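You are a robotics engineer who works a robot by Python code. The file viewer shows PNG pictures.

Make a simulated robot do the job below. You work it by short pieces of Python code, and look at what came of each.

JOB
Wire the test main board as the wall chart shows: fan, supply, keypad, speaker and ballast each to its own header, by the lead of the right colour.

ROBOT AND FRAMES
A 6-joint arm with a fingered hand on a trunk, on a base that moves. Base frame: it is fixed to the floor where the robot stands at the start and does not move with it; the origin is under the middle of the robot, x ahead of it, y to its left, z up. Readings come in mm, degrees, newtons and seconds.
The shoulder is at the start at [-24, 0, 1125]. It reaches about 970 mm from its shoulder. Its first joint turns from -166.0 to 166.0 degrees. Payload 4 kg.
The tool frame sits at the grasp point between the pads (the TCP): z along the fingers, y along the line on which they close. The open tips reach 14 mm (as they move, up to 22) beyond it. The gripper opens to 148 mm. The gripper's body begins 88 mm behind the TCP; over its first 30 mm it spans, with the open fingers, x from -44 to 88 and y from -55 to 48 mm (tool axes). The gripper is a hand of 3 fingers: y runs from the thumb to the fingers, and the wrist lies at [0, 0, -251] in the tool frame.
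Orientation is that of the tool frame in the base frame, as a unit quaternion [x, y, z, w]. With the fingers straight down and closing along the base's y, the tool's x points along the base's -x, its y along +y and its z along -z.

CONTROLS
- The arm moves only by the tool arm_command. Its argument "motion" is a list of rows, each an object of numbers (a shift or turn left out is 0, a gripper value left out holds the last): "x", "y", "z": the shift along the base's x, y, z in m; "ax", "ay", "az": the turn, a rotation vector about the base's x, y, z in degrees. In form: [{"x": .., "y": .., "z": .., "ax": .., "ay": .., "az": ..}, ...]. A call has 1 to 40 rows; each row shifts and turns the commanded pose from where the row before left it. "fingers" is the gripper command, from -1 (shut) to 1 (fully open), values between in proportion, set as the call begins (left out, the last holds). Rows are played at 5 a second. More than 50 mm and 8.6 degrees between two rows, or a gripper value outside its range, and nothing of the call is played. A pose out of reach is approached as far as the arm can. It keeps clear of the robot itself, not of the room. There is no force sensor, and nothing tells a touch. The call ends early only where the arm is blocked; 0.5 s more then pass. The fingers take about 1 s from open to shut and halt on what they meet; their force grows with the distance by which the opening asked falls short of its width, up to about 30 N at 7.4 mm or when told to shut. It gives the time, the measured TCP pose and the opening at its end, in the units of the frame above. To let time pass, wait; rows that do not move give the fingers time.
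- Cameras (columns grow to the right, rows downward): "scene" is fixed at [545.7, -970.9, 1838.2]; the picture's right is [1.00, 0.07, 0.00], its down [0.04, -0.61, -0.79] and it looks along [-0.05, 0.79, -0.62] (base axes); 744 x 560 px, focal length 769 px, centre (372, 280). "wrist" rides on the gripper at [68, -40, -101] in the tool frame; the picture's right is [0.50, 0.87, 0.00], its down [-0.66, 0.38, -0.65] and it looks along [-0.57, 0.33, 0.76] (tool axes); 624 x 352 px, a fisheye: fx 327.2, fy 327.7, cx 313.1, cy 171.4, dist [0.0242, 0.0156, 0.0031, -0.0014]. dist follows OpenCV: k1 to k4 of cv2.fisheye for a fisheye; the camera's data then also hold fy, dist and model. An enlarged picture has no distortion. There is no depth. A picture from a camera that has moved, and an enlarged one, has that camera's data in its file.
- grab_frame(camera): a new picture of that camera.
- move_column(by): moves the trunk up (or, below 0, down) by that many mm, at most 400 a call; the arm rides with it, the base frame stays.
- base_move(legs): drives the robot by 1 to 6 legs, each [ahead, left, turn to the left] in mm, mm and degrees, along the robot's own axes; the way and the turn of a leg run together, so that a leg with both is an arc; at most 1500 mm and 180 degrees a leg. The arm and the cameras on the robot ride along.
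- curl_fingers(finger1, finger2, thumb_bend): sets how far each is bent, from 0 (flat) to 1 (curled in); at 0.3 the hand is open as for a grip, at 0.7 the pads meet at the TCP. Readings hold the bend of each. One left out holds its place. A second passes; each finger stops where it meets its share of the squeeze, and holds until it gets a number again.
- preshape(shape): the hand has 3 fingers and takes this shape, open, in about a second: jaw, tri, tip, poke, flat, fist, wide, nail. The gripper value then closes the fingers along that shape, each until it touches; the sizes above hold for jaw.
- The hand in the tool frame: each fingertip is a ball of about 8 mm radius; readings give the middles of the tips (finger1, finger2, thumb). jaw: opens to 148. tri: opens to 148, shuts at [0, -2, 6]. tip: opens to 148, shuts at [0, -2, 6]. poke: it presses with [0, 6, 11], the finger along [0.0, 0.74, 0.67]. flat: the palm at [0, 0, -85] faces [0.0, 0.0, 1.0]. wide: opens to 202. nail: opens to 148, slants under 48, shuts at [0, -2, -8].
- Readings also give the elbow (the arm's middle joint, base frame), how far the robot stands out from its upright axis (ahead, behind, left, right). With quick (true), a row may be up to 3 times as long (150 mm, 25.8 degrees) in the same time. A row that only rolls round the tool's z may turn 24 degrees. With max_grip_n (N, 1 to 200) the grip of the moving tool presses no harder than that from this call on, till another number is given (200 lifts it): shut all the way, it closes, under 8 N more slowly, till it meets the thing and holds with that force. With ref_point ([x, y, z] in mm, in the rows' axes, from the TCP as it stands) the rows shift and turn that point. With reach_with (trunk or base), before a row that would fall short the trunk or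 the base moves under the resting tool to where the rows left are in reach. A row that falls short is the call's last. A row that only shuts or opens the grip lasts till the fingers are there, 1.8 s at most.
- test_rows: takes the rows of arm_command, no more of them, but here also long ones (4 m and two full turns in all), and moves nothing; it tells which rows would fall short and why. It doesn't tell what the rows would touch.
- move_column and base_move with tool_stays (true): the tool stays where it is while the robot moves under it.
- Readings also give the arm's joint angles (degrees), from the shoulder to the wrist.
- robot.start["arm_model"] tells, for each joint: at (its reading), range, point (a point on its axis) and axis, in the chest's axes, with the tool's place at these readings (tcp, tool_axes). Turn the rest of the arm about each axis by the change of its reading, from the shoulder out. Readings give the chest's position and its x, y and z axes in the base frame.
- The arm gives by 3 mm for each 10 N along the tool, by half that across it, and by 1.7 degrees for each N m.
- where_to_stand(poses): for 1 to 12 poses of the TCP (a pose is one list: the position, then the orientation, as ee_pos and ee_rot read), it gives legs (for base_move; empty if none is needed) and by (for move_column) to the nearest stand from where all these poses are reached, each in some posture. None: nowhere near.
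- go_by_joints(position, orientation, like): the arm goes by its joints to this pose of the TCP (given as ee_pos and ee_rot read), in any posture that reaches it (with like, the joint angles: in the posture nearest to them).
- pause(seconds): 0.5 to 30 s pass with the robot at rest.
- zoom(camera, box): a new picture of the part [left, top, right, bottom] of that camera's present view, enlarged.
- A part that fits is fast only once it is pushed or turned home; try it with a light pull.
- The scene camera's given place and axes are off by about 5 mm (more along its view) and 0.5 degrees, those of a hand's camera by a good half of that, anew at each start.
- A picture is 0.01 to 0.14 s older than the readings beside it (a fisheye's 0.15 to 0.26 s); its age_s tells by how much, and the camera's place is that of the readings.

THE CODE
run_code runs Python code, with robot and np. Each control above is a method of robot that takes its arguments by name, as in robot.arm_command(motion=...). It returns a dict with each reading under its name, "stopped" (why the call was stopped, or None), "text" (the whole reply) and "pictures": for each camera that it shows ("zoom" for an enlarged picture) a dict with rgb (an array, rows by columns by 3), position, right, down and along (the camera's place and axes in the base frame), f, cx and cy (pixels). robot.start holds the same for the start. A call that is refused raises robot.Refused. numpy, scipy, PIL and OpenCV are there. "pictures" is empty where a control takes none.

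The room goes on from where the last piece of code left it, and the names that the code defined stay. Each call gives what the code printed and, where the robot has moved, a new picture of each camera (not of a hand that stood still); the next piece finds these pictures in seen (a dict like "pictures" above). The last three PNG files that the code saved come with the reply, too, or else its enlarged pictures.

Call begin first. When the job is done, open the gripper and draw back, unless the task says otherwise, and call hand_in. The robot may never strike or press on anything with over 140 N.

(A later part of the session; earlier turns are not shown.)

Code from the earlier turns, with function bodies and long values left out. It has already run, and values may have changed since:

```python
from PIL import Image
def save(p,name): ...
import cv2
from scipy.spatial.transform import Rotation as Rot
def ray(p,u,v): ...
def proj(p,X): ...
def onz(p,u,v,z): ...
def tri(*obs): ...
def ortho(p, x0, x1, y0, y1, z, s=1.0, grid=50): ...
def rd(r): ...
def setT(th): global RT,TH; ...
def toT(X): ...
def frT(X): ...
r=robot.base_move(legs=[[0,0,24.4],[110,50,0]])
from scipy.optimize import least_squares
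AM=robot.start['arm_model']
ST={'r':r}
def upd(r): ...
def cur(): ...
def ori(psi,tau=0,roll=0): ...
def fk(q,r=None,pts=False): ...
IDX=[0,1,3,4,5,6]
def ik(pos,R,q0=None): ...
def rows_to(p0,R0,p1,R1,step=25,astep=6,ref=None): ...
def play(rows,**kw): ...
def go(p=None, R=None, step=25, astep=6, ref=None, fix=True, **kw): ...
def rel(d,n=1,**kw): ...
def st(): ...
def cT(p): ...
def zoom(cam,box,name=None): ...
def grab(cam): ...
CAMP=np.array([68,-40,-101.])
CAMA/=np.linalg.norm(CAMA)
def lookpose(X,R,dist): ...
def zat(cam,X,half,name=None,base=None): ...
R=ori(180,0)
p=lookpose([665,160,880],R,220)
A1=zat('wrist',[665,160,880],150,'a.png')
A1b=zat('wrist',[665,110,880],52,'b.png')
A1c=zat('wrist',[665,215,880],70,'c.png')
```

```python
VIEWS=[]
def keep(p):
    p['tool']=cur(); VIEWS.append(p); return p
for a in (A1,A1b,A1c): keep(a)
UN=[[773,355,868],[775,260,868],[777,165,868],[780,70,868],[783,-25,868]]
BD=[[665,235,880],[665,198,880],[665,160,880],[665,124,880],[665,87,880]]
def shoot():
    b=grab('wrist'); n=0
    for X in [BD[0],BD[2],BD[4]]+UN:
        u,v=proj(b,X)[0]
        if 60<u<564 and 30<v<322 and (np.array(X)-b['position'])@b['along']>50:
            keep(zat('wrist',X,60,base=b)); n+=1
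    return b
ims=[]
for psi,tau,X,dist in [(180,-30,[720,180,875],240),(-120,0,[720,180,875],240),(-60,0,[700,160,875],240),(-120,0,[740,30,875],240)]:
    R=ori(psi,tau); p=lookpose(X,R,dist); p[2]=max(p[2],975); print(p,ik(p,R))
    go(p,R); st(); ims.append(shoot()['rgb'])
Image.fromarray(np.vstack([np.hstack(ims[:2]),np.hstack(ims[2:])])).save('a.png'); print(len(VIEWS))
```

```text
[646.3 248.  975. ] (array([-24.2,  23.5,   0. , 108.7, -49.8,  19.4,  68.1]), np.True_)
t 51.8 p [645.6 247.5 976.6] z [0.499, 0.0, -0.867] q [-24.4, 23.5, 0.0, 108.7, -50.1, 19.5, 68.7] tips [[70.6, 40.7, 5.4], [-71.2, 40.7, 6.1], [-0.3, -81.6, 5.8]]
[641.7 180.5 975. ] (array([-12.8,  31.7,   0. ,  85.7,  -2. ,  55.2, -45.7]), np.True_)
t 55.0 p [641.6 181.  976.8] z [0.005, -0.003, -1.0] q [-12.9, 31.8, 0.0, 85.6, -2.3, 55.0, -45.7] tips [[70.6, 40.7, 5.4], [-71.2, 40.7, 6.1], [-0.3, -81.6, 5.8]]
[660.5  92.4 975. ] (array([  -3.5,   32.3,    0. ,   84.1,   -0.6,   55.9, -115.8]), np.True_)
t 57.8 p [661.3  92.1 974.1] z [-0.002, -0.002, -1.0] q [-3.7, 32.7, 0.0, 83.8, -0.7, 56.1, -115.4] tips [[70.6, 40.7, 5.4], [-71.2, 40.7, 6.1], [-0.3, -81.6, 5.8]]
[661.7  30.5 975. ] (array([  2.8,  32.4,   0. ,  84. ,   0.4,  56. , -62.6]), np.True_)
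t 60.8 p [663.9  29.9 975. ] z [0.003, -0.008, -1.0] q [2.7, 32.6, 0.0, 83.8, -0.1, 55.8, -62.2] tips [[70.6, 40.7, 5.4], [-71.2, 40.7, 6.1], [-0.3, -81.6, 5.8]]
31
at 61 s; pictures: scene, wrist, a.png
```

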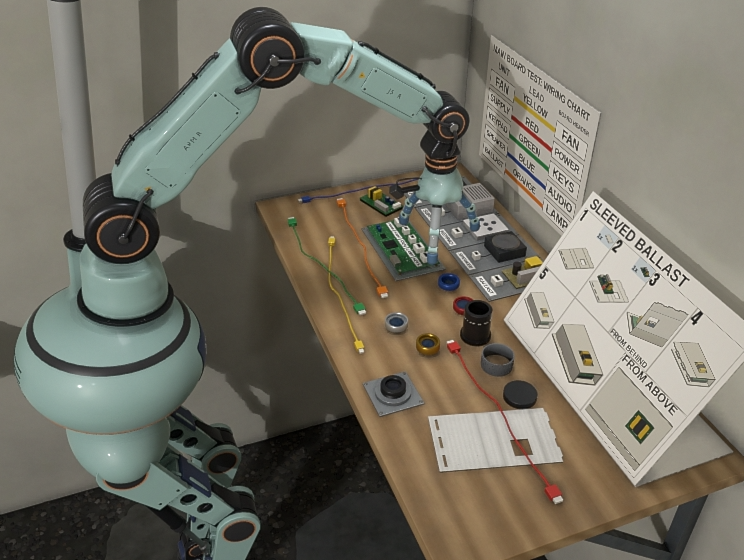

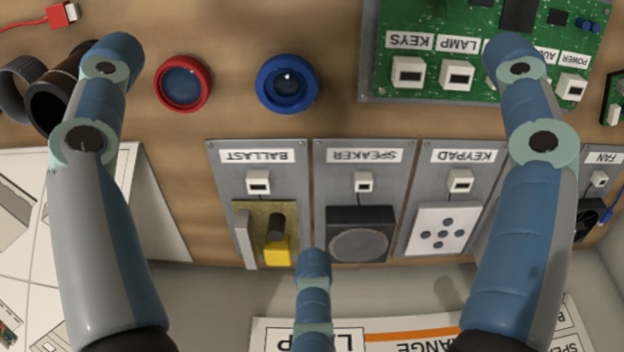

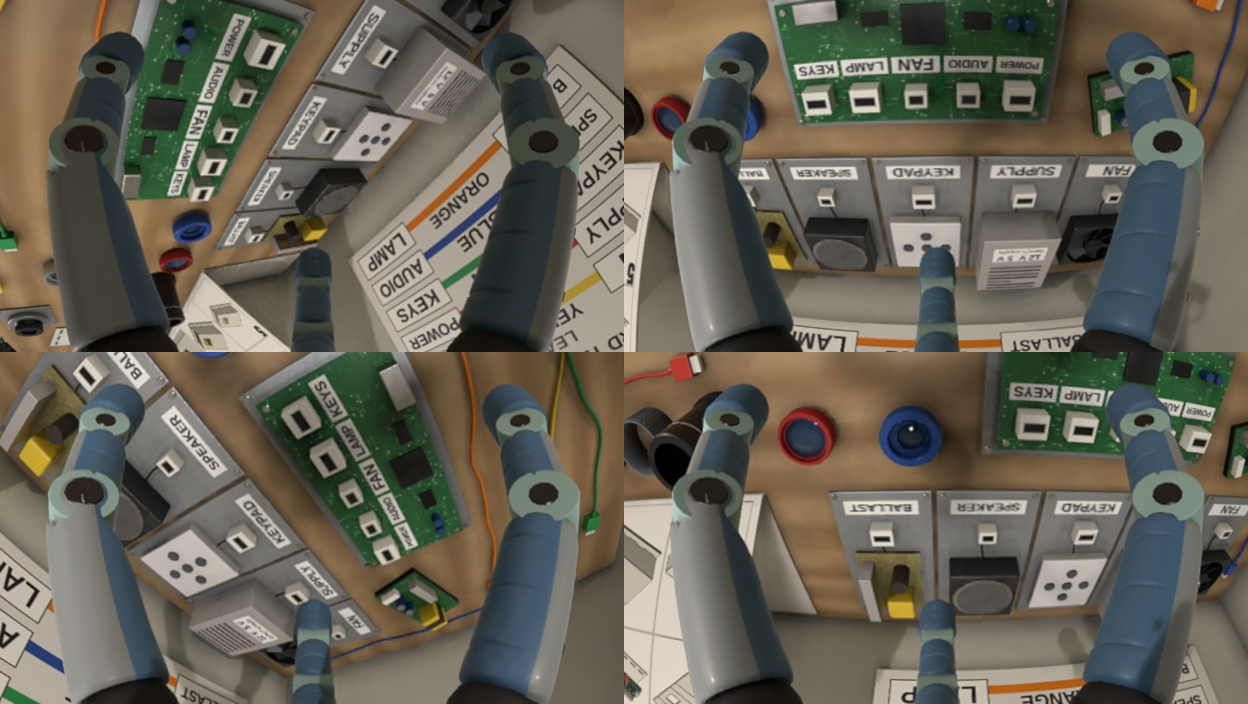

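```python
def slots(p,dbg=False):
    g=cv2.GaussianBlur(p['rgb'],(0,0),0.8).astype(np.float32); mx=g.max(2); mn=g.min(2)
    bg=cv2.morphologyEx(mn,cv2.MORPH_CLOSE,np.ones((45,45),np.uint8))
    m=((mx<0.45*bg+8)&(mx-mn<22)&(bg>70)).astype(np.uint8)
    n,lab,stt,cen=cv2.connectedComponentsWithStats(m); out=[]
    for i in range(1,n):
        x,y,w,h,a=stt[i]
        if a<40 or a>9000 or x==0 or y==0 or x+w>=m.shape[1] or y+h>=m.shape[0]: continue
        mm=(lab==i).astype(np.uint8); c=cv2.findContours(mm,0,1)[0][0]
        if a/max(1,cv2.contourArea(cv2.convexHull(c)))<0.97: continue
        ring=cv2.dilate(mm,np.ones((7,7),np.uint8))-cv2.dilate(mm,np.ones((3,3),np.uint8))
        if np.percentile(mn[ring>0],10)<1.3*np.median(mx[mm>0]): continue
        out.append((cen[i],a,c[:,0,:]))
    return out
NAMES=['POWER','AUDIO','FANH','LAMP','KEYS','fan','supply','keypad','speaker','ballast']
G=np.array(BD+UN,float)
for k in (0,10,11,12,13,14,15,16,17,18,19,20,21,22,23):
    p=VIEWS[k]
    print(k,p['position'],[(onz(p,*c,875)[:2].round(0).tolist(),int(a)) for c,a,_ in slots(p)])
```

```text
0 [ 592.7  285.1 1047. ] [([672.0, 237.0], 893), ([672.0, 200.0], 412), ([673.0, 163.0], 291), ([673.0, 127.0], 358), ([775.0, 171.0], 283), ([674.0, 90.0], 274), ([777.0, 80.0], 99), ([807.0, 36.0], 171)]
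10 [ 561.9  179.3 1076.6] [([644.0, 194.0], 287), ([670.0, 238.0], 3607), ([671.0, 201.0], 2242)]
11 [ 561.9  179.3 1076.6] [([644.0, 194.0], 320), ([672.0, 164.0], 2440), ([673.0, 128.0], 3858)]
12 [ 561.9  179.3 1076.6] [([674.0, 91.0], 2865)]
13 [ 561.9  179.3 1076.6] [([770.0, 351.0], 686)]
14 [ 561.9  179.3 1076.6] [([772.0, 259.0], 1665)]
15 [ 561.9  179.3 1076.6] [([774.0, 168.0], 1876), ([824.0, 169.0], 1902), ([844.0, 150.0], 1721)]
16 [ 561.9  179.3 1076.6] [([776.0, 76.0], 908)]
17 [ 561.9  179.3 1076.6] [([742.0, -2.0], 109), ([805.0, 26.0], 551)]
18 [ 620.3   24.3 1076.8] [([669.0, 168.0], 1867), ([645.0, 188.0], 153), ([668.0, 205.0], 1475), ([668.0, 242.0], 1862)]
19 [ 620.3   24.3 1076.8] [([669.0, 131.0], 4129), ([669.0, 168.0], 2038), ([645.0, 188.0], 170), ([668.0, 205.0], 1603)]
20 [ 620.3   24.3 1076.8] [([670.0, 94.0], 4504)]
21 [ 620.3   24.3 1076.8] [([773.0, 255.0], 998), ([739.0, 283.0], 502), ([772.0, 348.0], 399)]
22 [ 620.3   24.3 1076.8] [([773.0, 255.0], 1172), ([739.0, 283.0], 546), ([772.0, 348.0], 470)]
23 [ 620.3   24.3 1076.8] [([774.0, 162.0], 1889), ([794.0, 173.0], 270), ([824.0, 163.0], 2188), ([843.0, 163.0], 2084), ([843.0, 183.0], 1887)]
at 61 s; pictures: none, as the robot has not moved
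```

```python
G=np.array([[671,238,877],[671,201,877],[671,164,877],[671,127,877],[671,91,877],[771,350,868],[773,258,868],[774,166,868],[776,75,868],[778,-17,868]],float)
SV=[zoom('scene',[380,190,504,283]),zoom('scene',[420,215,544,308]),zoom('scene',[400,160,524,253])]
def getobs(views):
    O=[]
    for k,p in enumerate(views):
        for c,a,ct in slots(p):
            d=[np.linalg.norm(onz(p,*c,g[2])-g) for g in G]; j=int(np.argmin(d))
            if d[j]<(14 if p['position'][2]<1500 else 20): O.append((k,j,c,ct))
    return O
OW=getobs(VIEWS); OS=getobs(SV); print(len(OW),[(o[0],o[1]) for o in OS])
def camfix(p,dw,dt):
    q=dict(p); C=np.stack([p['right'],p['down'],p['along']],1)
    U,_,Vt=np.linalg.svd(C); C=U@Vt
    C2=C@Rot.from_rotvec(np.radians(dw)).as_matrix()
    q['right'],q['down'],q['along']=C2.T; q['position']=p['position']+C@np.array(dt); return q
def bundle():
    global WC,SC,G
    keys=[];pid=[]
    for p in VIEWS:
        k=tuple(np.round(p['position'],0))
        if k not in keys: keys.append(k)
        pid.append(keys.index(k))
    n=len(keys)
    def f(v):
        X=v[:30].reshape(10,3); w=v[30:36]; s=v[36:42]; e=v[42:].reshape(n,6); res=[]
        cw=[camfix(p,w[:3]+e[pid[k],:3],w[3:]+e[pid[k],3:]) for k,p in enumerate(VIEWS)]
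        cs=[camfix(p,s[:3],s[3:]) for p in SV]
        for k,j,c,_ in OW: res+=list((proj(cw[k],X[j])[0]-c)/cw[k]['f']/0.0006)
        for k,j,c,_ in OS: res+=list((proj(cs[k],X[j])[0]-c)/cs[k]['f']/0.00015)
        res+=list(w[:3]/0.3)+list(w[3:]/3)+list(s[:3]/0.5)+list(s[3:]/6)+list((e[:,:3]/0.15).ravel())+list((e[:,3:]/0.6).ravel())
        res+=list((X[:5,2]-X[:5,2].mean())/0.1)+list((X[5:,2]-X[5:,2].mean())/0.1)
        return np.array(res)
    s=least_squares(f,np.r_[G.ravel(),np.zeros(12+6*n)],loss='soft_l1')
    v=s.x; G=v[:30].reshape(10,3); WC=v[30:36]; SC=v[36:42]
    print('cost',s.cost,len(s.fun)); print(G); print('W',WC.round(2).tolist(),'S',SC.round(2).tolist()); print(v[42:].reshape(n,6).round(2).tolist())
    return [camfix(p,WC[:3]+v[42:].reshape(n,6)[pid[k],:3],WC[3:]+v[42:].reshape(n,6)[pid[k],3:]) for k,p in enumerate(VIEWS)]
CW=bundle()
for j in range(10):
    L=[]
    for k,jj,c,ct in OW:
        if jj==j and len(ct)>100:
            P=np.array([onz(CW[k],u,v,G[j,2])[:2] for u,v in ct],np.float32); (cx,cy),(a,b),an=cv2.minAreaRect(P)
            if a>b: a,b,an=b,a,an-90
            L.append([a,b,(an+90)%180-90])
    print(NAMES[j],np.median(L,0),len(L))
```

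```text
55 [(0, 6), (0, 0), (0, 1), (0, 7), (0, 2), (0, 3), (0, 8), (0, 4), (0, 9), (1, 7), (1, 8), (1, 4), (1, 9), (2, 0), (2, 1), (2, 7), (2, 2), (2, 3)]
cost 204.52682592004928 198
[[669.5 236.7 877.3]
 [669.8 200.5 877.3]
 [670.3 164.4 877.3]
 [670.9 128.2 877.3]
 [671.4  92.3 877.3]
 [778.2 355.1 867.8]
 [779.4 260.4 867.8]
 [780.7 166.  867.7]
 [781.8  71.9 867.8]
 [783.3 -22.3 867.8]]
W [0.25, -0.27, -0.12, -0.4, 0.53, 0.95] S [0.13, 0.13, -0.34, 1.47, -0.29, -2.44]
[[-0.02, 0.02, -0.07, 0.11, 0.21, -0.2], [0.08, 0.02, -0.04, -0.21, 0.46, 0.21], [-0.04, -0.08, 0.47, 1.3, -0.02, 0.13], [-0.06, -0.02, -0.16, -0.66, -0.13, 0.56], [0.11, -0.0, 0.04, -0.03, -0.51, -1.02]]
POWER [ 6.2 14.3  0.8] 5
AUDIO [6.2 9.2 0.7] 6
FANH [6.2 9.2 0.9] 5
LAMP [ 6.2 14.3  0.8] 7
KEYS [ 6.2 14.3  0.8] 7
fan [5.9 9.3 0.2] 1
supply [ 6.2 14.4  0.3] 4
keypad [ 6.2 14.3  0.8] 4
speaker [6.1 9.2 0.2] 3
ballast [ 6.  14.3  0.6] 1
at 61 s; pictures: 100_zoom.png, 101_zoom.png, 102_zoom.png
```

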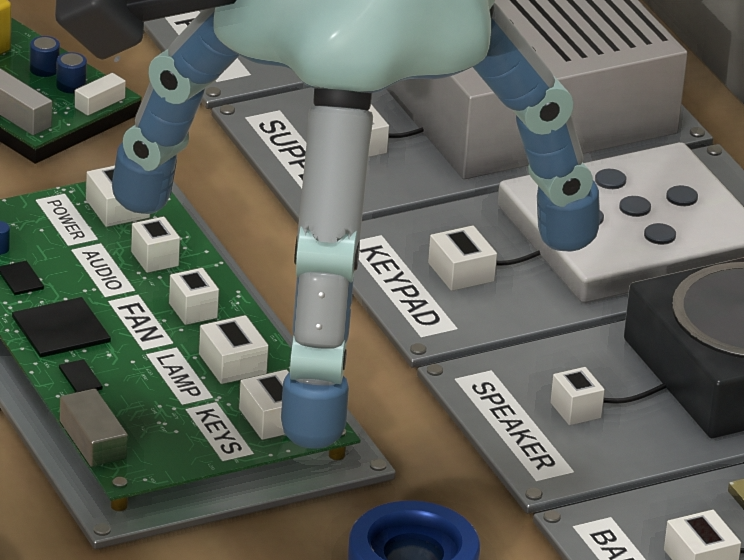

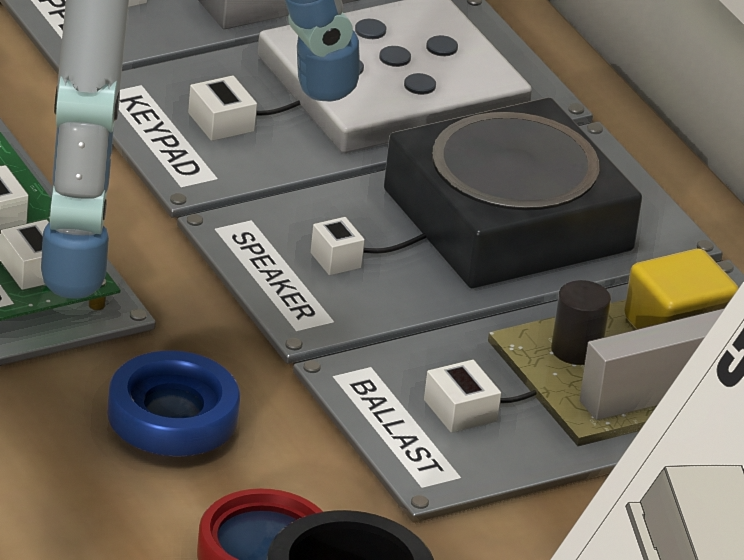

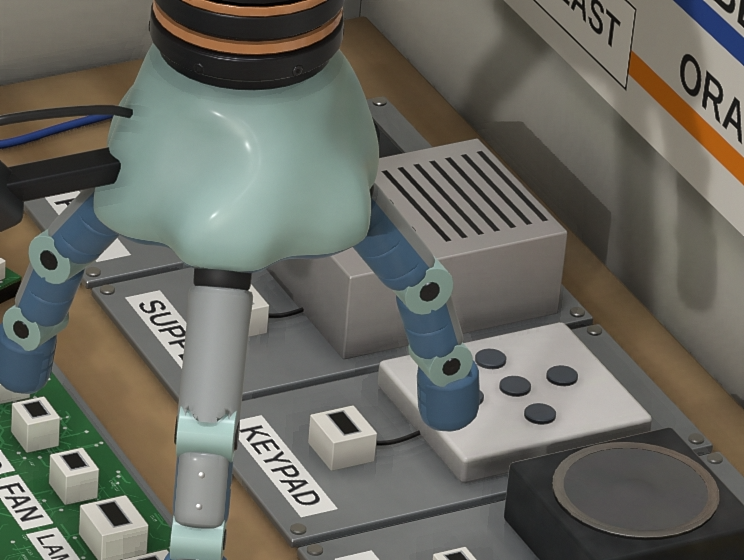

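```python
for k,j,c,ct in OW:
    e=onz(CW[k],*c,G[j,2])-G[j]
    if np.linalg.norm(e)>0.35: print(k,NAMES[j],e)
for k,j,c,ct in OS:
    e=onz(camfix(SV[k],SC[:3],SC[3:]),*c,G[j,2])-G[j]
    if np.linalg.norm(e)>0.35: print('S',k,NAMES[j],e)
```

```text
S 0 supply [-0.8 12.4 -0. ]
S 0 POWER [15.2 15.4 -0. ]
S 0 AUDIO [-0.2 -0.5 -0. ]
S 0 FANH [-0.1 -0.3  0. ]
S 0 KEYS [-0.4  0.6  0. ]
S 1 KEYS [-0.4  0.6 -0. ]
S 2 POWER [15.3 15.4  0. ]
S 2 AUDIO [-0.2 -0.5  0. ]
S 2 FANH [-0.1 -0.3  0. ]
at 61 s; pictures: none, as the robot has not moved
```

```python
R=ori(-120,0); p=lookpose([520,10,855],R,200); print(p)
go([560,20,1000],R); go(p,R,fix=False); st()
SV=[zoom('scene',[380,190,504,283]),zoom('scene',[420,215,544,308]),zoom('scene',[400,160,524,253])]
OS=[o for o in getobs(SV) if np.linalg.norm(onz(camfix(SV[o[0]],SC[:3],SC[3:]),*o[2],G[o[1],2])-G[o[1]])<4]
CW=bundle()
# turn the table frame by 0.8 deg
dR=Rot.from_euler('z',0.8,degrees=True).as_matrix(); G=G@dR; setT(np.radians(25.0)); print(G)
def cal(p,cam): 
    c=WC if cam=='wrist' else SC
    q=camfix(cT(p),c[:3],c[3:]); q['tool']=cur(); return q
def zoom(cam,box,name=None):
    p=cal(robot.zoom(camera=cam,box=[int(round(b)) for b in box])['pictures']['zoom'],cam)
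    if name: save(p,name)
    return p
def grab(cam): return cal(robot.grab_frame(camera=cam)['pictures'][cam],cam)
P1=zat('wrist',[546,27,855],45,'a.png'); P2=zat('wrist',[489,-2,855],45,'b.png'); PS=zat('scene',[510,10,855],62,'c.png')
```

```text
[467.9  10.5 905.1]
t 64.5 p [467.3  10.3 904.6] z [0.001, -0.003, -1.0] q [6.7, 18.2, 0.0, 127.7, 1.6, 26.5, -67.6] tips [[70.6, 40.7, 5.4], [-71.2, 40.7, 6.1], [-0.3, -81.6, 5.8]]
cost 12.908887838790088 200
[[669.4 236.6 877.4]
 [669.8 200.5 877.4]
 [670.3 164.4 877.4]
 [670.9 128.2 877.4]
 [671.4  92.2 877.4]
 [778.  354.8 867.8]
 [779.3 260.3 867.8]
 [780.6 166.  867.8]
 [781.8  71.9 867.9]
 [783.2 -22.3 867.8]]
W [0.26, -0.26, -0.13, -0.52, 0.64, 1.05] S [0.25, 0.11, -0.28, 2.01, 2.82, -1.73]
[[-0.04, 0.03, -0.08, 0.09, 0.16, -0.18], [0.06, 0.01, -0.05, -0.18, 0.41, 0.29], [-0.04, -0.13, 0.45, 1.53, -0.1, 0.13], [-0.03, -0.01, -0.15, -0.6, -0.03, 0.44], [0.14, 0.02, 0.06, -0.08, -0.42, -1.13]]
[[672.6 227.2 877.4]
 [672.5 191.1 877.4]
 [672.5 155.  877.4]
 [672.6 118.9 877.4]
 [672.6  82.8 877.4]
 [782.9 343.9 867.8]
 [782.9 249.3 867.8]
 [782.8 155.1 867.8]
 [782.7  61.  867.9]
 [782.8 -33.2 867.8]]
at 64 s; pictures: scene, wrist, a.png, b.png, c.png
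```

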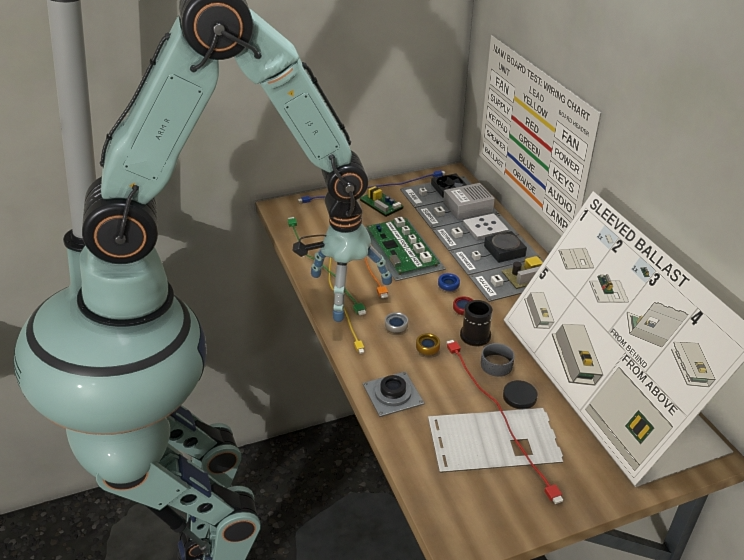

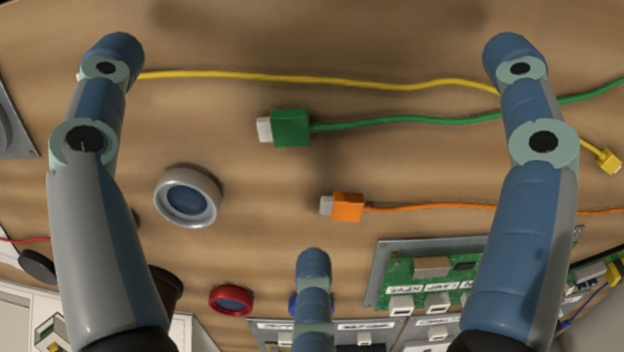

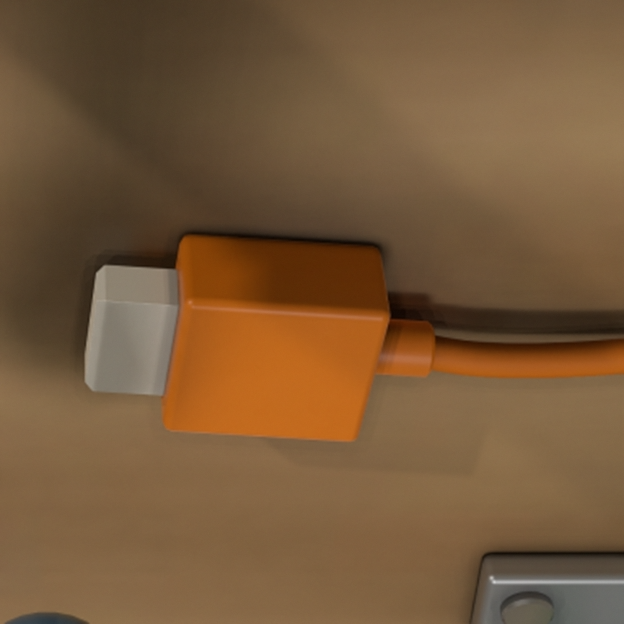

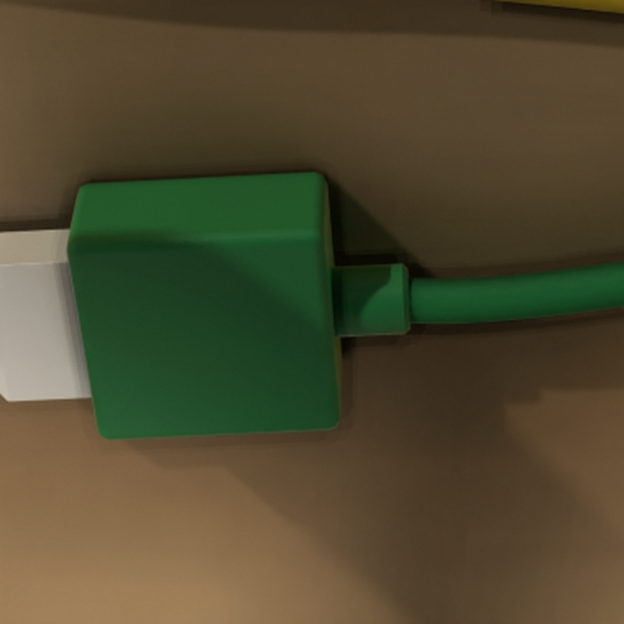

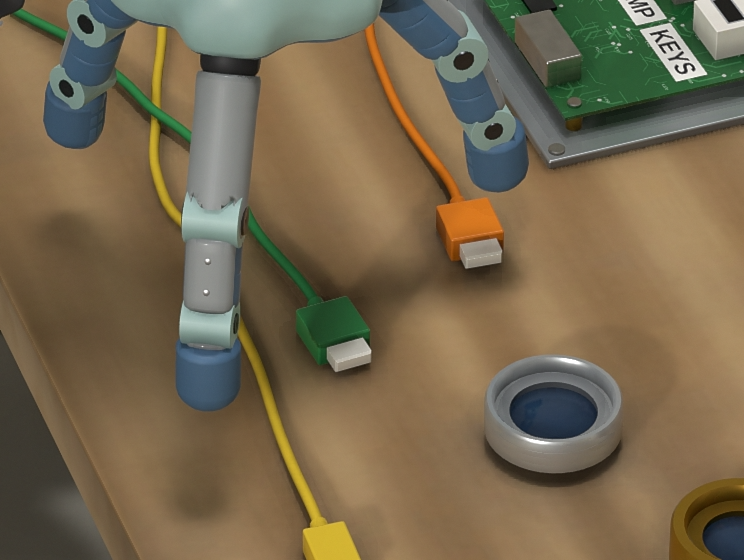

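```python
for a,b in [((186,302),(452,238)),((389,314),(437,205)),((355,441),(487,197)),((163,430),(503,229)),((181,234),(450,263))]:
    print(tri((P1,*a),(PS,*b)))
print()
for a,b in [((68,240),(320,347)),((326,232),(296,312)),((341,429),(344,295)),((101,439),(370,331))]:
    print(tri((P2,*a),(PS,*b)))
zt=859.5
print([onz(P1,*a,zt) for a in [(186,302),(389,314),(355,441),(163,430)]])
print([onz(P1,*a,zt-11.5) for a in [(181,234),(383,245)]])
print('tongue',[onz(P1,*a,zt-2.75) for a in [(103,301),(177,304),(96,393),(163,395),(85,385),(93,303)]],onz(P1,104,265,zt-8.75))
print('boot',[onz(P1,*a,zt-5.75) for a in [(430,321),(428,377),(500,341),(500,377)]])
```

```text
(array([540.1,  15.4, 860.5]), array([0.3, 0.3]))
(array([542.3,  34.9, 859.9]), array([0.2, 0.2]))
(array([560.1,  32.9, 860.2]), array([0.1, 0.1]))
(array([558.1,  13.6, 860.8]), array([0.2, 0.2]))
(array([539.7,  15.1, 850.7]), array([0.4, 0.4]))

(array([479.1, -20.4, 858.5]), array([0.1, 0.1]))
(array([478.2,  -0.4, 858.6]), array([0.2, 0.2]))
(array([495.6,   0.4, 860.4]), array([0.2, 0.2]))
(array([497.3, -19.4, 859.5]), array([0.1, 0.1]))
[array([540.7,  15.3, 859.5]), array([542.5,  34.9, 859.5]), array([561.1,  33.1, 859.5]), array([559.3,  13.6, 859.5])]
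[array([542.8,  15.4, 848. ]), array([544.5,  35.8, 848. ])]
tongue [array([543.4,   7.4, 856.8]), array([543.8,  14.7, 856.8]), array([556.7,   6.8, 856.8]), array([557.1,  13.6, 856.8]), array([555.5,   5.7, 856.8]), array([543.6,   6.5, 856.8])] [544.4   7.6 850.8]
boot [array([549.5,  40.3, 853.8]), array([557.8,  40.9, 853.8]), array([552.5,  47.6, 853.8]), array([557.9,  48.3, 853.8])]
at 64 s; pictures: none, as the robot has not moved
```

```python
def toolcam(p):
    tp,tR=p['tool']; q=dict(p); q['position']=(p['position']-tp)@tR
    for k in('right','down','along'): q[k]=p[k]@tR
    return q
WB=grab('wrist'); WT=toolcam(WB); print(WT['position'],WT['along'].round(3).tolist())
e1=np.array([0.866,0.5,0]); n1=np.array([0.5,-0.866,0])
for nm,pts in [('0.3',[(520,67),(543,140)]),('0.62',[(405,105),(477,147)]),('nail',[(375,128),(464,151)])]:
    for u,v in pts:
        o,d=ray(WT,u,v); X=o+d*((10.5-o@n1)/(d@n1)); print(nm,'r',round(X@e1,1),'z',round(X[2],1))
# heights of things from the scene zoom
B=zoom('scene',[350,160,550,310]); 
def col(p,top,bot,zb):
    b=onz(p,*bot,zb); o,d=ray(p,*top); t=((b[:2]-o[:2])@d[:2])/(d[:2]@d[:2]); return b,(o+d*t)[2]
print('supply',col(B,(399,173),(399,222),853)); print('speaker',col(B,(553,335),(553,381),853)); print('fan',col(B,(343,110),(343,137),853)); print('keypad',col(B,(474,288),(474,302),853))
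print('usb',col(B,(168,385),(168,402),862))
Image.fromarray(ortho(grab('scene'),360,960,-560,480,852,1.2)).save('a.png')
```

```text
[  67.5  -39.3 -101.4] [-0.566, 0.322, 0.759]
0.3 r 77.2 z -17.3
0.3 r 66.3 z -48.2
0.62 r 39.1 z -11.0
0.62 r 51.5 z -41.6
nail r 27.5 z -16.1
nail r 48.1 z -41.1
supply (array([813.4, 215.1, 853. ]), np.float64(888.8706602811897))
speaker (array([823.3,  32.5, 853. ]), np.float64(885.2289273589066))
fan (array([823.6, 319.1, 853. ]), np.float64(873.3655961247049))
keypad (array([817.2, 120.3, 853. ]), np.float64(863.1066288704428))
usb (array([601.8,  81.3, 862. ]), np.float64(874.0048684251819))
at 64 s; pictures: a.png
```

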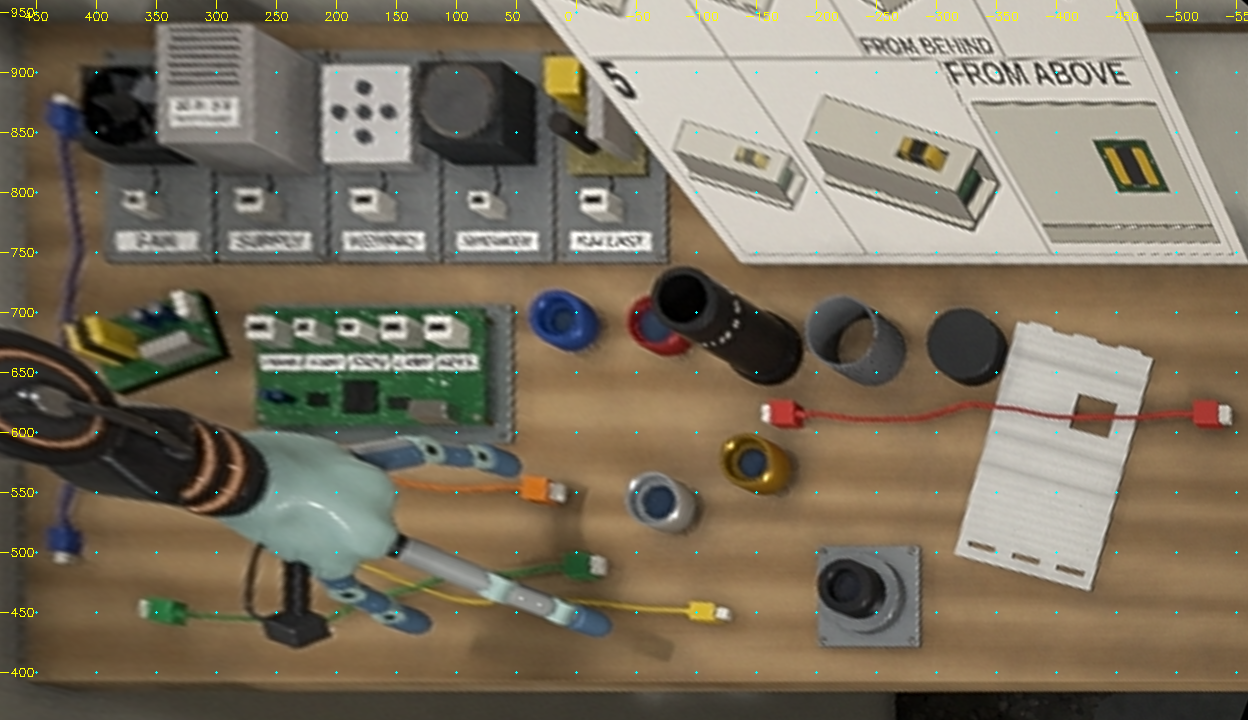

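```python
from scipy.ndimage import map_coordinates
ZT=850.0
DIM={'w':[19.5,20,10,13.5,9,5.5],'n':[14.5,20,10,8.5,9,5.5]}  # W,L,T, tongue W,L,T
# plug frame: origin mid of shoulder; x width, y thickness, z nose
def boxes(d): return [(np.array([0,0,-d[1]/2]),np.array([d[0],d[2],d[1]])/2,0.8),(np.array([0,0,d[4]/2]),np.array([d[3],d[5],d[4]])/2,0.0)]
def hitbox(o,P,c,h):
    D=P-o
    with np.errstate(all='ignore'):
        t1=(c-h-o)/D; t2=(c+h-o)/D
    a=np.minimum(t1,t2).max(1); b=np.maximum(t1,t2).min(1)
    return (a<b)&(a<0.999)
def fingers(p):
    if 'tips' not in p: return []
    tp,tR=p['tool']; out=[]
    for t,az in zip(p['tips'],(30,150,-90)):
        e=np.array([np.cos(np.radians(az)),np.sin(np.radians(az)),0]); t=np.array(t); r=t@e
        k=np.clip((r-23)/59,-0.3,1); j1=t+e*(16-21*k)+[0,0,-17-6*k]; j2=e*(51.5+15*k)+[0,0,-42-6*k]; j3=e*36+[0,0,-85]
        for a,b in((t,j1),(j1,j2),(j2,j3)): out.append((tp+tR@a,tp+tR@b))
    return out
def occl(p,P,rad=11):
    m=np.zeros(len(P),bool); o=p['position']; D=P-o; L=np.linalg.norm(D,axis=1); D=D/L[:,None]
    for a,b in fingers(p):
        for s in np.linspace(0,1,7):
            c=a+(b-a)*s-o; t=D@c; m|=(np.linalg.norm(c-D*t[:,None],axis=1)<rad)&(t<L+3)
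    return m
def edgepts(p,X,R,d,sp=0.8):
    o=(p['position']-X)@R; out=[]
    bx=boxes(d)
    for bi,(c,h,rr) in enumerate(bx):
        for ax in range(3):
            i,j=[k for k in range(3) if k!=ax]
            for si in(-1,1):
                for sj in(-1,1):
                    vi=si*(o[i]-c[i])>h[i]; vj=sj*(o[j]-c[j])>h[j]
                    if not(vi or vj): continue
                    if bi==1 and ax!=2 and sj==-1: continue
                    n=max(2,int((2*h[ax]-2.4)/sp))
                    for s in np.linspace(-1,1,n): out.append((bi,ax,i,j,si,sj,s,vi and vj))
    out=np.array(out,float); P,T=edgexyz(out,o,d)
    ok=np.ones(len(P),bool)
    for bi,(c,h,rr) in enumerate(bx): ok&=~(hitbox(o,P,c,h-0.05)&(out[:,0]!=bi))
    ok&=~hitbox(o,P,np.array([0,0,-d[1]-15]),np.array([3.2,3.2,15]))
    ok&=~occl(p,P@R.T+X)
    return out[ok]
def edgexyz(E,o,d):
    bx=boxes(d); bi=E[:,0].astype(int); c=np.array([b[0] for b in bx])[bi]; h=np.array([b[1] for b in bx])[bi]; rr=np.array([b[2] for b in bx])[bi]
    I=np.eye(3); A=I[E[:,1].astype(int)]; Ni=I[E[:,2].astype(int)]*E[:,4:5]; Nj=I[E[:,3].astype(int)]*E[:,5:6]
    P=c+A*(h-1.2)*E[:,6:7]+(Ni+Nj)*(h-rr[:,None])
    tip=(bi==1)&(E[:,1]!=2); P[tip]-=Ni[tip]*0.8
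    N=np.cross(A,P-o); N/=np.linalg.norm(N,axis=1)[:,None]; N*=np.sign((N*(Ni+Nj)).sum(1))[:,None]
    N=np.where(E[:,7:8]>0,(Ni+Nj)/np.sqrt(2),N)
    return P+N*rr[:,None],A
def fitplug(ps,X,R,d,rng=(2.0,1.2,0.7,0.4),dims=False,flat=False,zmin=None,pw=1.0):
    X=np.array(X,float); d=np.array(d,float)
    ims=[cv2.GaussianBlur(np.sqrt(p['rgb'].astype(np.float32))*16,(0,0),1.0) for p in ps]
    for rg in rng:
        M=[]
        for p,im in zip(ps,ims):
            E=edgepts(p,X,R,d)
            if len(E)==0: continue
            P,A=edgexyz(E,(p['position']-X)@R,d); Pw=P@R.T+X
            uv=proj(p,Pw); t=proj(p,Pw+A@R.T*0.1)-uv; t/=np.linalg.norm(t,axis=1)[:,None]+1e-9; n=np.stack([-t[:,1],t[:,0]],1)
            sc=p['f']/((X-p['position'])@p['along']); s=np.arange(-max(2,rg*sc)-1,max(2,rg*sc)+1.01,0.5)
            Q=uv[:,None]+n[:,None]*s[None,:,None]
            V=np.stack([map_coordinates(im[...,k],[Q[...,1],Q[...,0]],order=1,mode='nearest') for k in range(3)],-1)
            g=np.linalg.norm(V[:,4:]-V[:,:-4],axis=2); ss=s[2:-2]; g2=g*np.exp(-0.5*(ss/(max(2,rg*sc)))**2); k=g2.argmax(1); gm=g[np.arange(len(k)),k]
            ok=(gm>5)&(k>0)&(k<len(ss)-1)&(uv[:,0]>3)&(uv[:,1]>3)&(uv[:,0]<im.shape[1]-4)&(uv[:,1]<im.shape[0]-4)
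            if zmin is not None: ok&=Pw[:,2]>zmin
            if ok.sum(): M.append((p,E[ok],(uv+n*ss[k][:,None])[ok],n[ok],sc,np.clip(gm[ok]/20,0.3,1)*(1 if sc>4 else 0.6)))
        def un(v): return X+v[:3],Rot.from_rotvec(np.radians(v[3:6])).as_matrix()@R,(d+v[6:12] if dims else d)
        def f(v):
            X2,R2,d2=un(v); res=[]
            for p,E,tg,n,sc,w in M:
                P,_=edgexyz(E,(p['position']-X2)@R2,d2); res.append(((proj(p,P@R2.T+X2)-tg)*n).sum(1)/sc*w/0.15)
            res.append(v[:3]/3*pw); res.append(v[3:6]/8*pw); res.append(v[6:])
            if flat: res.append(np.array([(X2[2]-ZT-5)/0.1,R2[2,0]/0.005,R2[2,2]/0.01]))
            return np.concatenate(res)
        s_=least_squares(f,np.zeros(12 if dims else 6),loss='soft_l1',f_scale=0.7); X,R,d=un(s_.x)
    return X,R,d,(len(s_.fun),round(float(np.median(np.abs(s_.fun))*0.15),3))
def overlay(p,X,R,d,im=None,colr=(255,0,255)):
    im=np.ascontiguousarray(p['rgb'].copy()) if im is None else im
    E=edgepts(p,X,R,d,0.5)
    if len(E):
        P,_=edgexyz(E,(p['position']-X)@R,d)
        for u,v in proj(p,P@R.T+X): cv2.circle(im,(int(round(u*4)),int(round(v*4))),3,colr,-1,cv2.LINE_AA,2)
    return im
def side(ims,name):
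    H=max(i.shape[0] for i in ims); Image.fromarray(np.hstack([np.pad(i,((0,H-i.shape[0]),(0,4),(0,0))) for i in ims])).save(name)
def flatR(az):
    a=np.array([np.cos(np.radians(az)),np.sin(np.radians(az)),0]); y=np.array([0,0,-1.]); return np.stack([np.cross(y,a),y,a],1)
def cal(p,cam):
    c=WC if cam=='wrist' else SC
    q=camfix(cT(p),c[:3],c[3:]); q['tool']=cur(); q['tips']=ST['r']['fingertips']; return q
P2=zat('wrist',[488,-12,855],52); PS=zat('scene',[510,10,855],62)
X,R,d,e=fitplug([P1,PS],[549.4,14.5,855],flatR(-96),DIM['w'],dims=True); print(X,R.round(3).tolist(),d.round(2).tolist(),e)
side([overlay(P1,X,R,d),overlay(PS,X,R,d)],'a.png')
X,R,d,e=fitplug([P2,PS],[488,-20,855],flatR(-87),DIM['w'],dims=True); print(X,R.round(3).tolist(),d.round(2).tolist(),e)
side([overlay(P2,X,R,d),overlay(PS,X,R,d)],'b.png')
```

```text
[549.1  13.6 855.4] [[-0.996, -0.002, -0.085], [0.085, 0.005, -0.996], [0.002, -1.0, -0.005]] [18.73, 20.53, 10.32, 13.2, 7.57, 4.85] (367, 0.052)
[488.3 -20.2 854.5] [[-0.997, 0.047, 0.055], [-0.055, 0.02, -0.998], [-0.048, -0.999, -0.017]] [19.1, 20.44, 9.32, 14.87, 8.74, 1.54] (341, 0.049)
at 64 s; pictures: a.png, b.png
```

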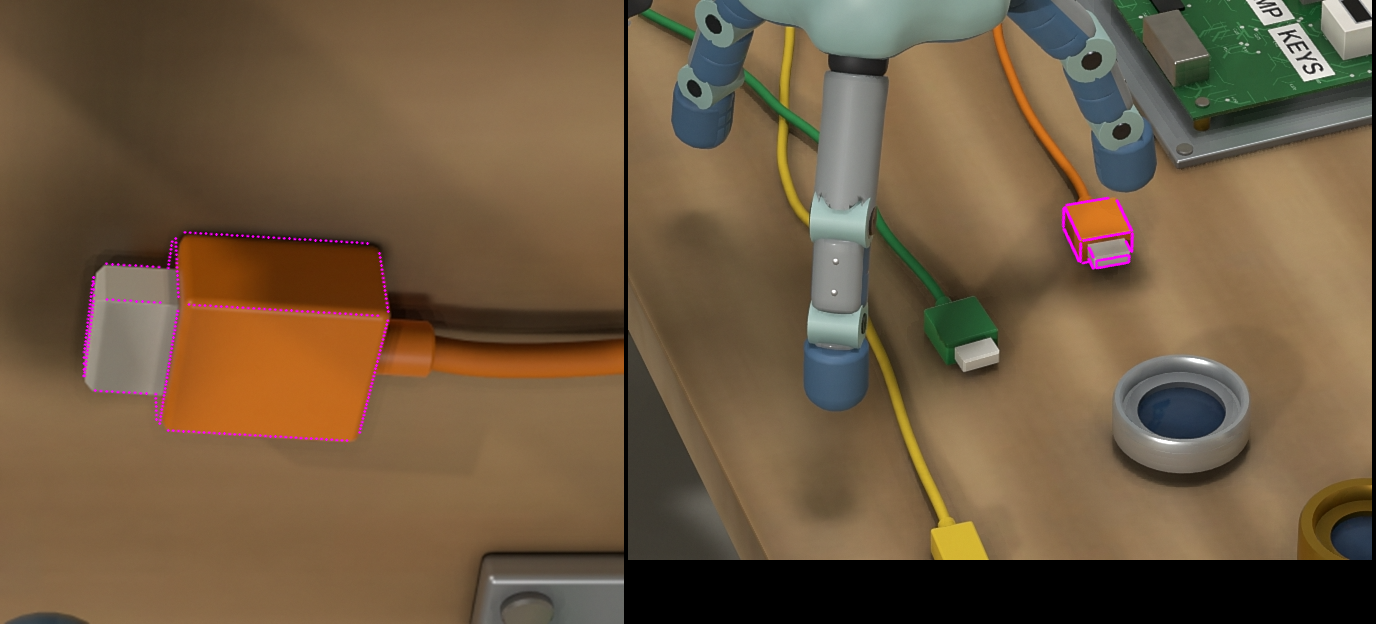

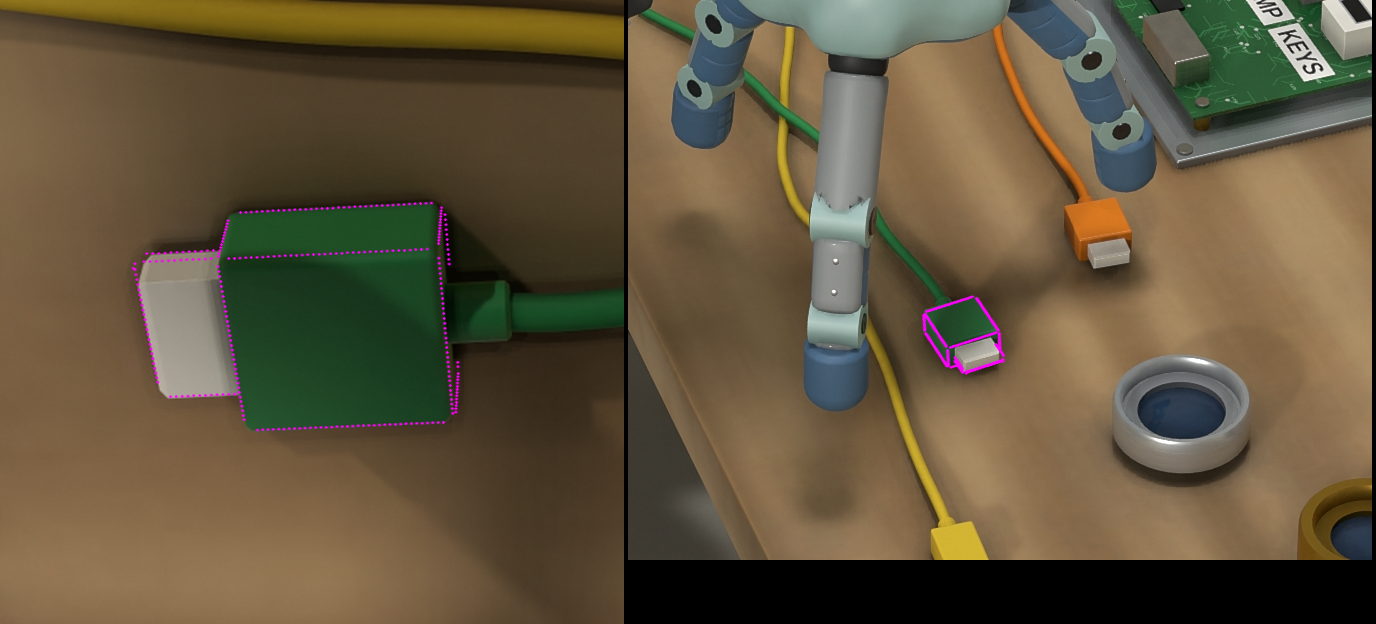

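```python
DIM={'w':[19,20,10.5,13,8,5],'n':[14,20,10.5,8,8,5]}
CMD=list(cur())
def play(rows,**kw):
    for i in range(0,len(rows),40):
        r=upd(robot.arm_command(motion=rows[i:i+40],**kw))
        if r['stopped']:
            print('STOPPED',r['stopped']); ST['stop']=True; CMD[:]=cur(); return r
        for w in rows[i:i+40]:
            CMD[0]=CMD[0]+toT([w.get(k,0)*1000 for k in 'xyz']); CMD[1]=Rot.from_rotvec(np.radians(toT([w.get(k,0) for k in('ax','ay','az')]))).as_matrix()@CMD[1]
    ST['stop']=False
    return r
def go(p=None,R=None,step=25,astep=6,ref=None,**kw):
    p0,R0=CMD; R=R0 if R is None else R
    rf=np.zeros(3) if ref is None else np.array(ref,float)
    p=p0+R0@rf if p is None else np.array(p,float)
    r=play(rows_to(p0,R0,p-R@rf,R,step,astep,ref),**kw)
    if ST['stop']: raise RuntimeError('stopped: '+str(r['stopped']))
    return r
def st():
    p,R=cur(); r=ST['r']; print('t',r['t'],'p',p,'-cmd',p-CMD[0],np.degrees(Rot.from_matrix(R@CMD[1].T).as_rotvec()),'q',r['joint angles'],'tips',r['fingertips'],r['bend'])
def curl(a=None,b=None,c=None):
    kw={k:float(v) for k,v in zip(('finger1','finger2','thumb_bend'),(a,b,c)) if v is not None}
    return upd(robot.curl_fingers(**kw))
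PW=np.array([0,10.1,6.]); 
go([480,0,960]); curl(0.6,0.6,0.45); st()
Rg=ori(-86.8,50); Pg=np.array([487.5,-7.2,858.5])
print(ik(Pg-Rg@PW,Rg,[-20,44,0,117,-64,62,-12]))
go(Pg+[0,0,80],Rg,ref=PW); st()
go(Pg+[0,0,25],Rg,ref=PW); st()
a=zat('wrist',Pg,90,'a.png'); b=zat('scene',Pg+[0,0,20],62,'b.png')
```

```text
t 66.7 p [479.8  -0.3 960.2] -cmd [-0.2 -0.3  0.2] [-0.   0.2 -0. ] q [7.2, 12.0, 0.0, 123.7, 1.2, 36.7, -67.7] tips [[25.3, 15.5, 7.0], [-23.6, 14.0, 6.4], [-0.5, -55.9, 6.3]] [0.58, 0.59, 0.45]
(array([-18.4,  38.7,   0. , 120.7, -66.7,  56.7, -14.9]), np.True_)
t 69.3 p [488.3  -8.6 949.8] -cmd [ 0.7  0.5 -0.3] [0.  0.3 0. ] q [-18.9, 27.1, 0.0, 122.2, -60.6, 61.4, -25.5] tips [[23.3, 12.7, 5.6], [-22.5, 13.7, 5.2], [0.1, -53.8, 6.2]] [0.6, 0.6, 0.45]
t 70.3 p [488.9  -9.6 894.9] -cmd [ 1.3 -0.5 -0.2] [ 0.   0.2 -0.2] q [-18.4, 35.1, 0.0, 121.1, -64.5, 58.0, -18.5] tips [[23.3, 12.7, 5.6], [-22.5, 13.7, 5.2], [0.1, -53.8, 6.2]] [0.6, 0.6, 0.45]
at 70 s; pictures: scene, wrist, a.png, b.png
```

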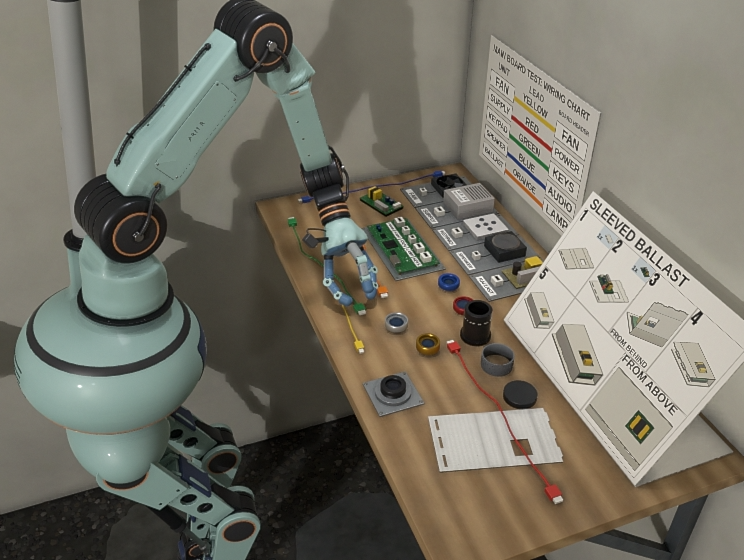

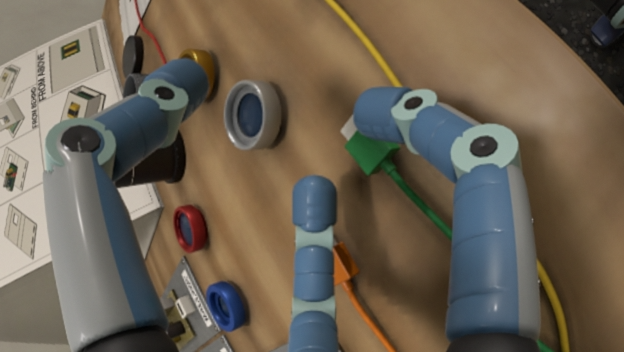

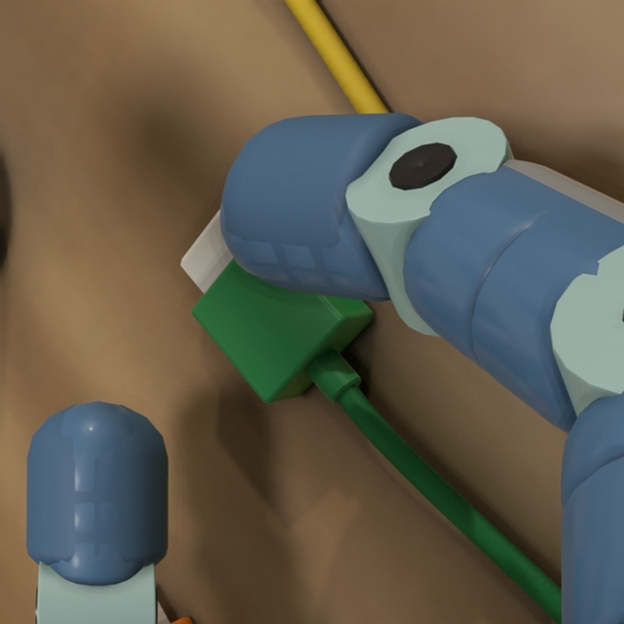

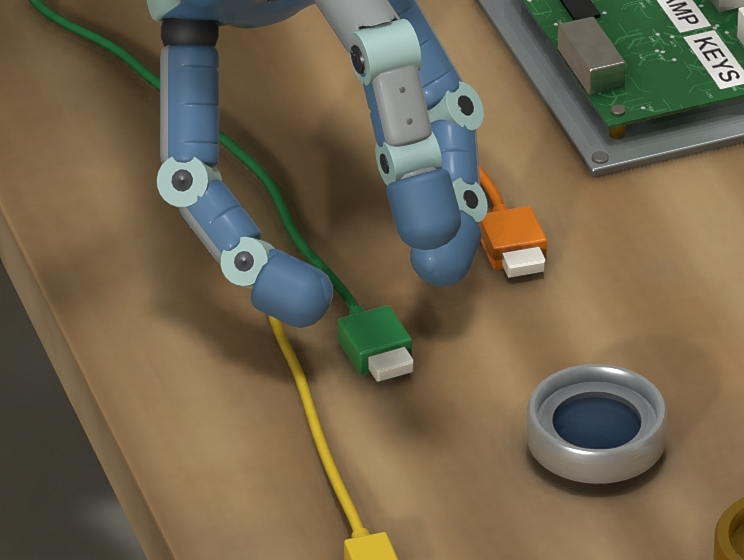

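```python
def tipover(p,im=None):
    im=np.ascontiguousarray(p['rgb'].copy()) if im is None else im
    tp,tR=p['tool']
    for t in p['tips']:
        X=tp+tR@np.array(t); u,v=proj(p,X)[0]; sc=p['f']/((X-p['position'])@p['along'])
        for rr in(8,10.5): cv2.circle(im,(int(u),int(v)),int(rr*sc),(255,255,0),1,cv2.LINE_AA)
    for a_,b_ in fingers(p):
        q=proj(p,[a_,b_]).astype(int); cv2.line(im,tuple(q[0].tolist()),tuple(q[1].tolist()),(255,0,0),1)
    return im
side([tipover(a),tipover(b)],'a.png')
```

```text
at 70 s; pictures: a.png
```

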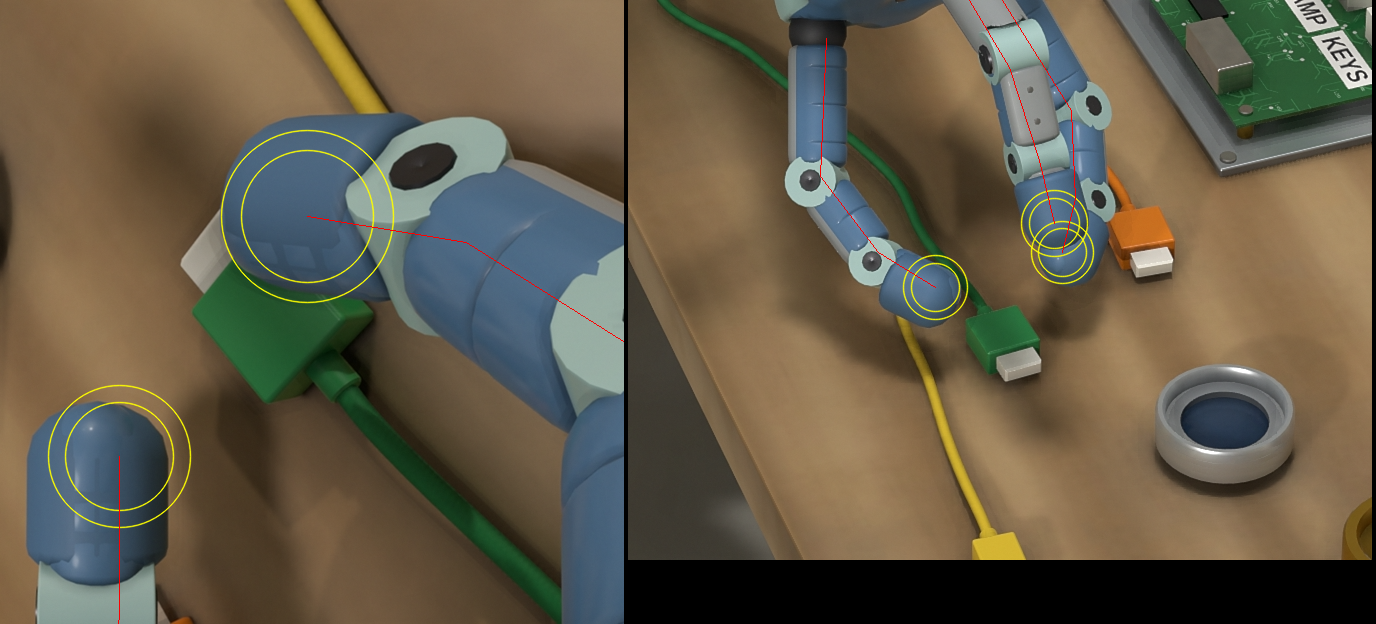

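```python
for p in [P1,P2,WB,a,grab('wrist')]:
    q=toolcam(p); print(q['position'],q['along'].round(4).tolist(),q['right'].round(4).tolist(),p['f'],p['cx'],p['cy'])
print(ST['r']['fingertips'])
w=grab('wrist'); c=zoom('wrist',[260,120,370,230])
side([tipover(w),tipover(c)],'a.png')
```

```text
[  67.5  -39.3 -101.4] [-0.5658, 0.3219, 0.7592] [0.5001, 0.8659, 0.0056] 2189.1 40.9 98.6
[  67.5  -39.3 -101.4] [-0.5658, 0.3219, 0.7592] [0.5001, 0.8659, 0.0056] 1884.9 470.2 567.4
[  67.5  -39.3 -101.4] [-0.5658, 0.3219, 0.7592] [0.5001, 0.8659, 0.0056] 327.2 313.1 171.4
[  66.8  -42.  -102.7] [-0.5649, 0.322, 0.7598] [0.4994, 0.8664, 0.0042] 1029.3 91.8 389.6
[  66.8  -42.  -102.7] [-0.5649, 0.322, 0.7598] [0.4994, 0.8664, 0.0042] 327.2 313.1 171.4
[[23.3, 12.7, 5.6], [-22.5, 13.7, 5.2], [0.1, -53.8, 6.2]]
at 70 s; pictures: a.png
```

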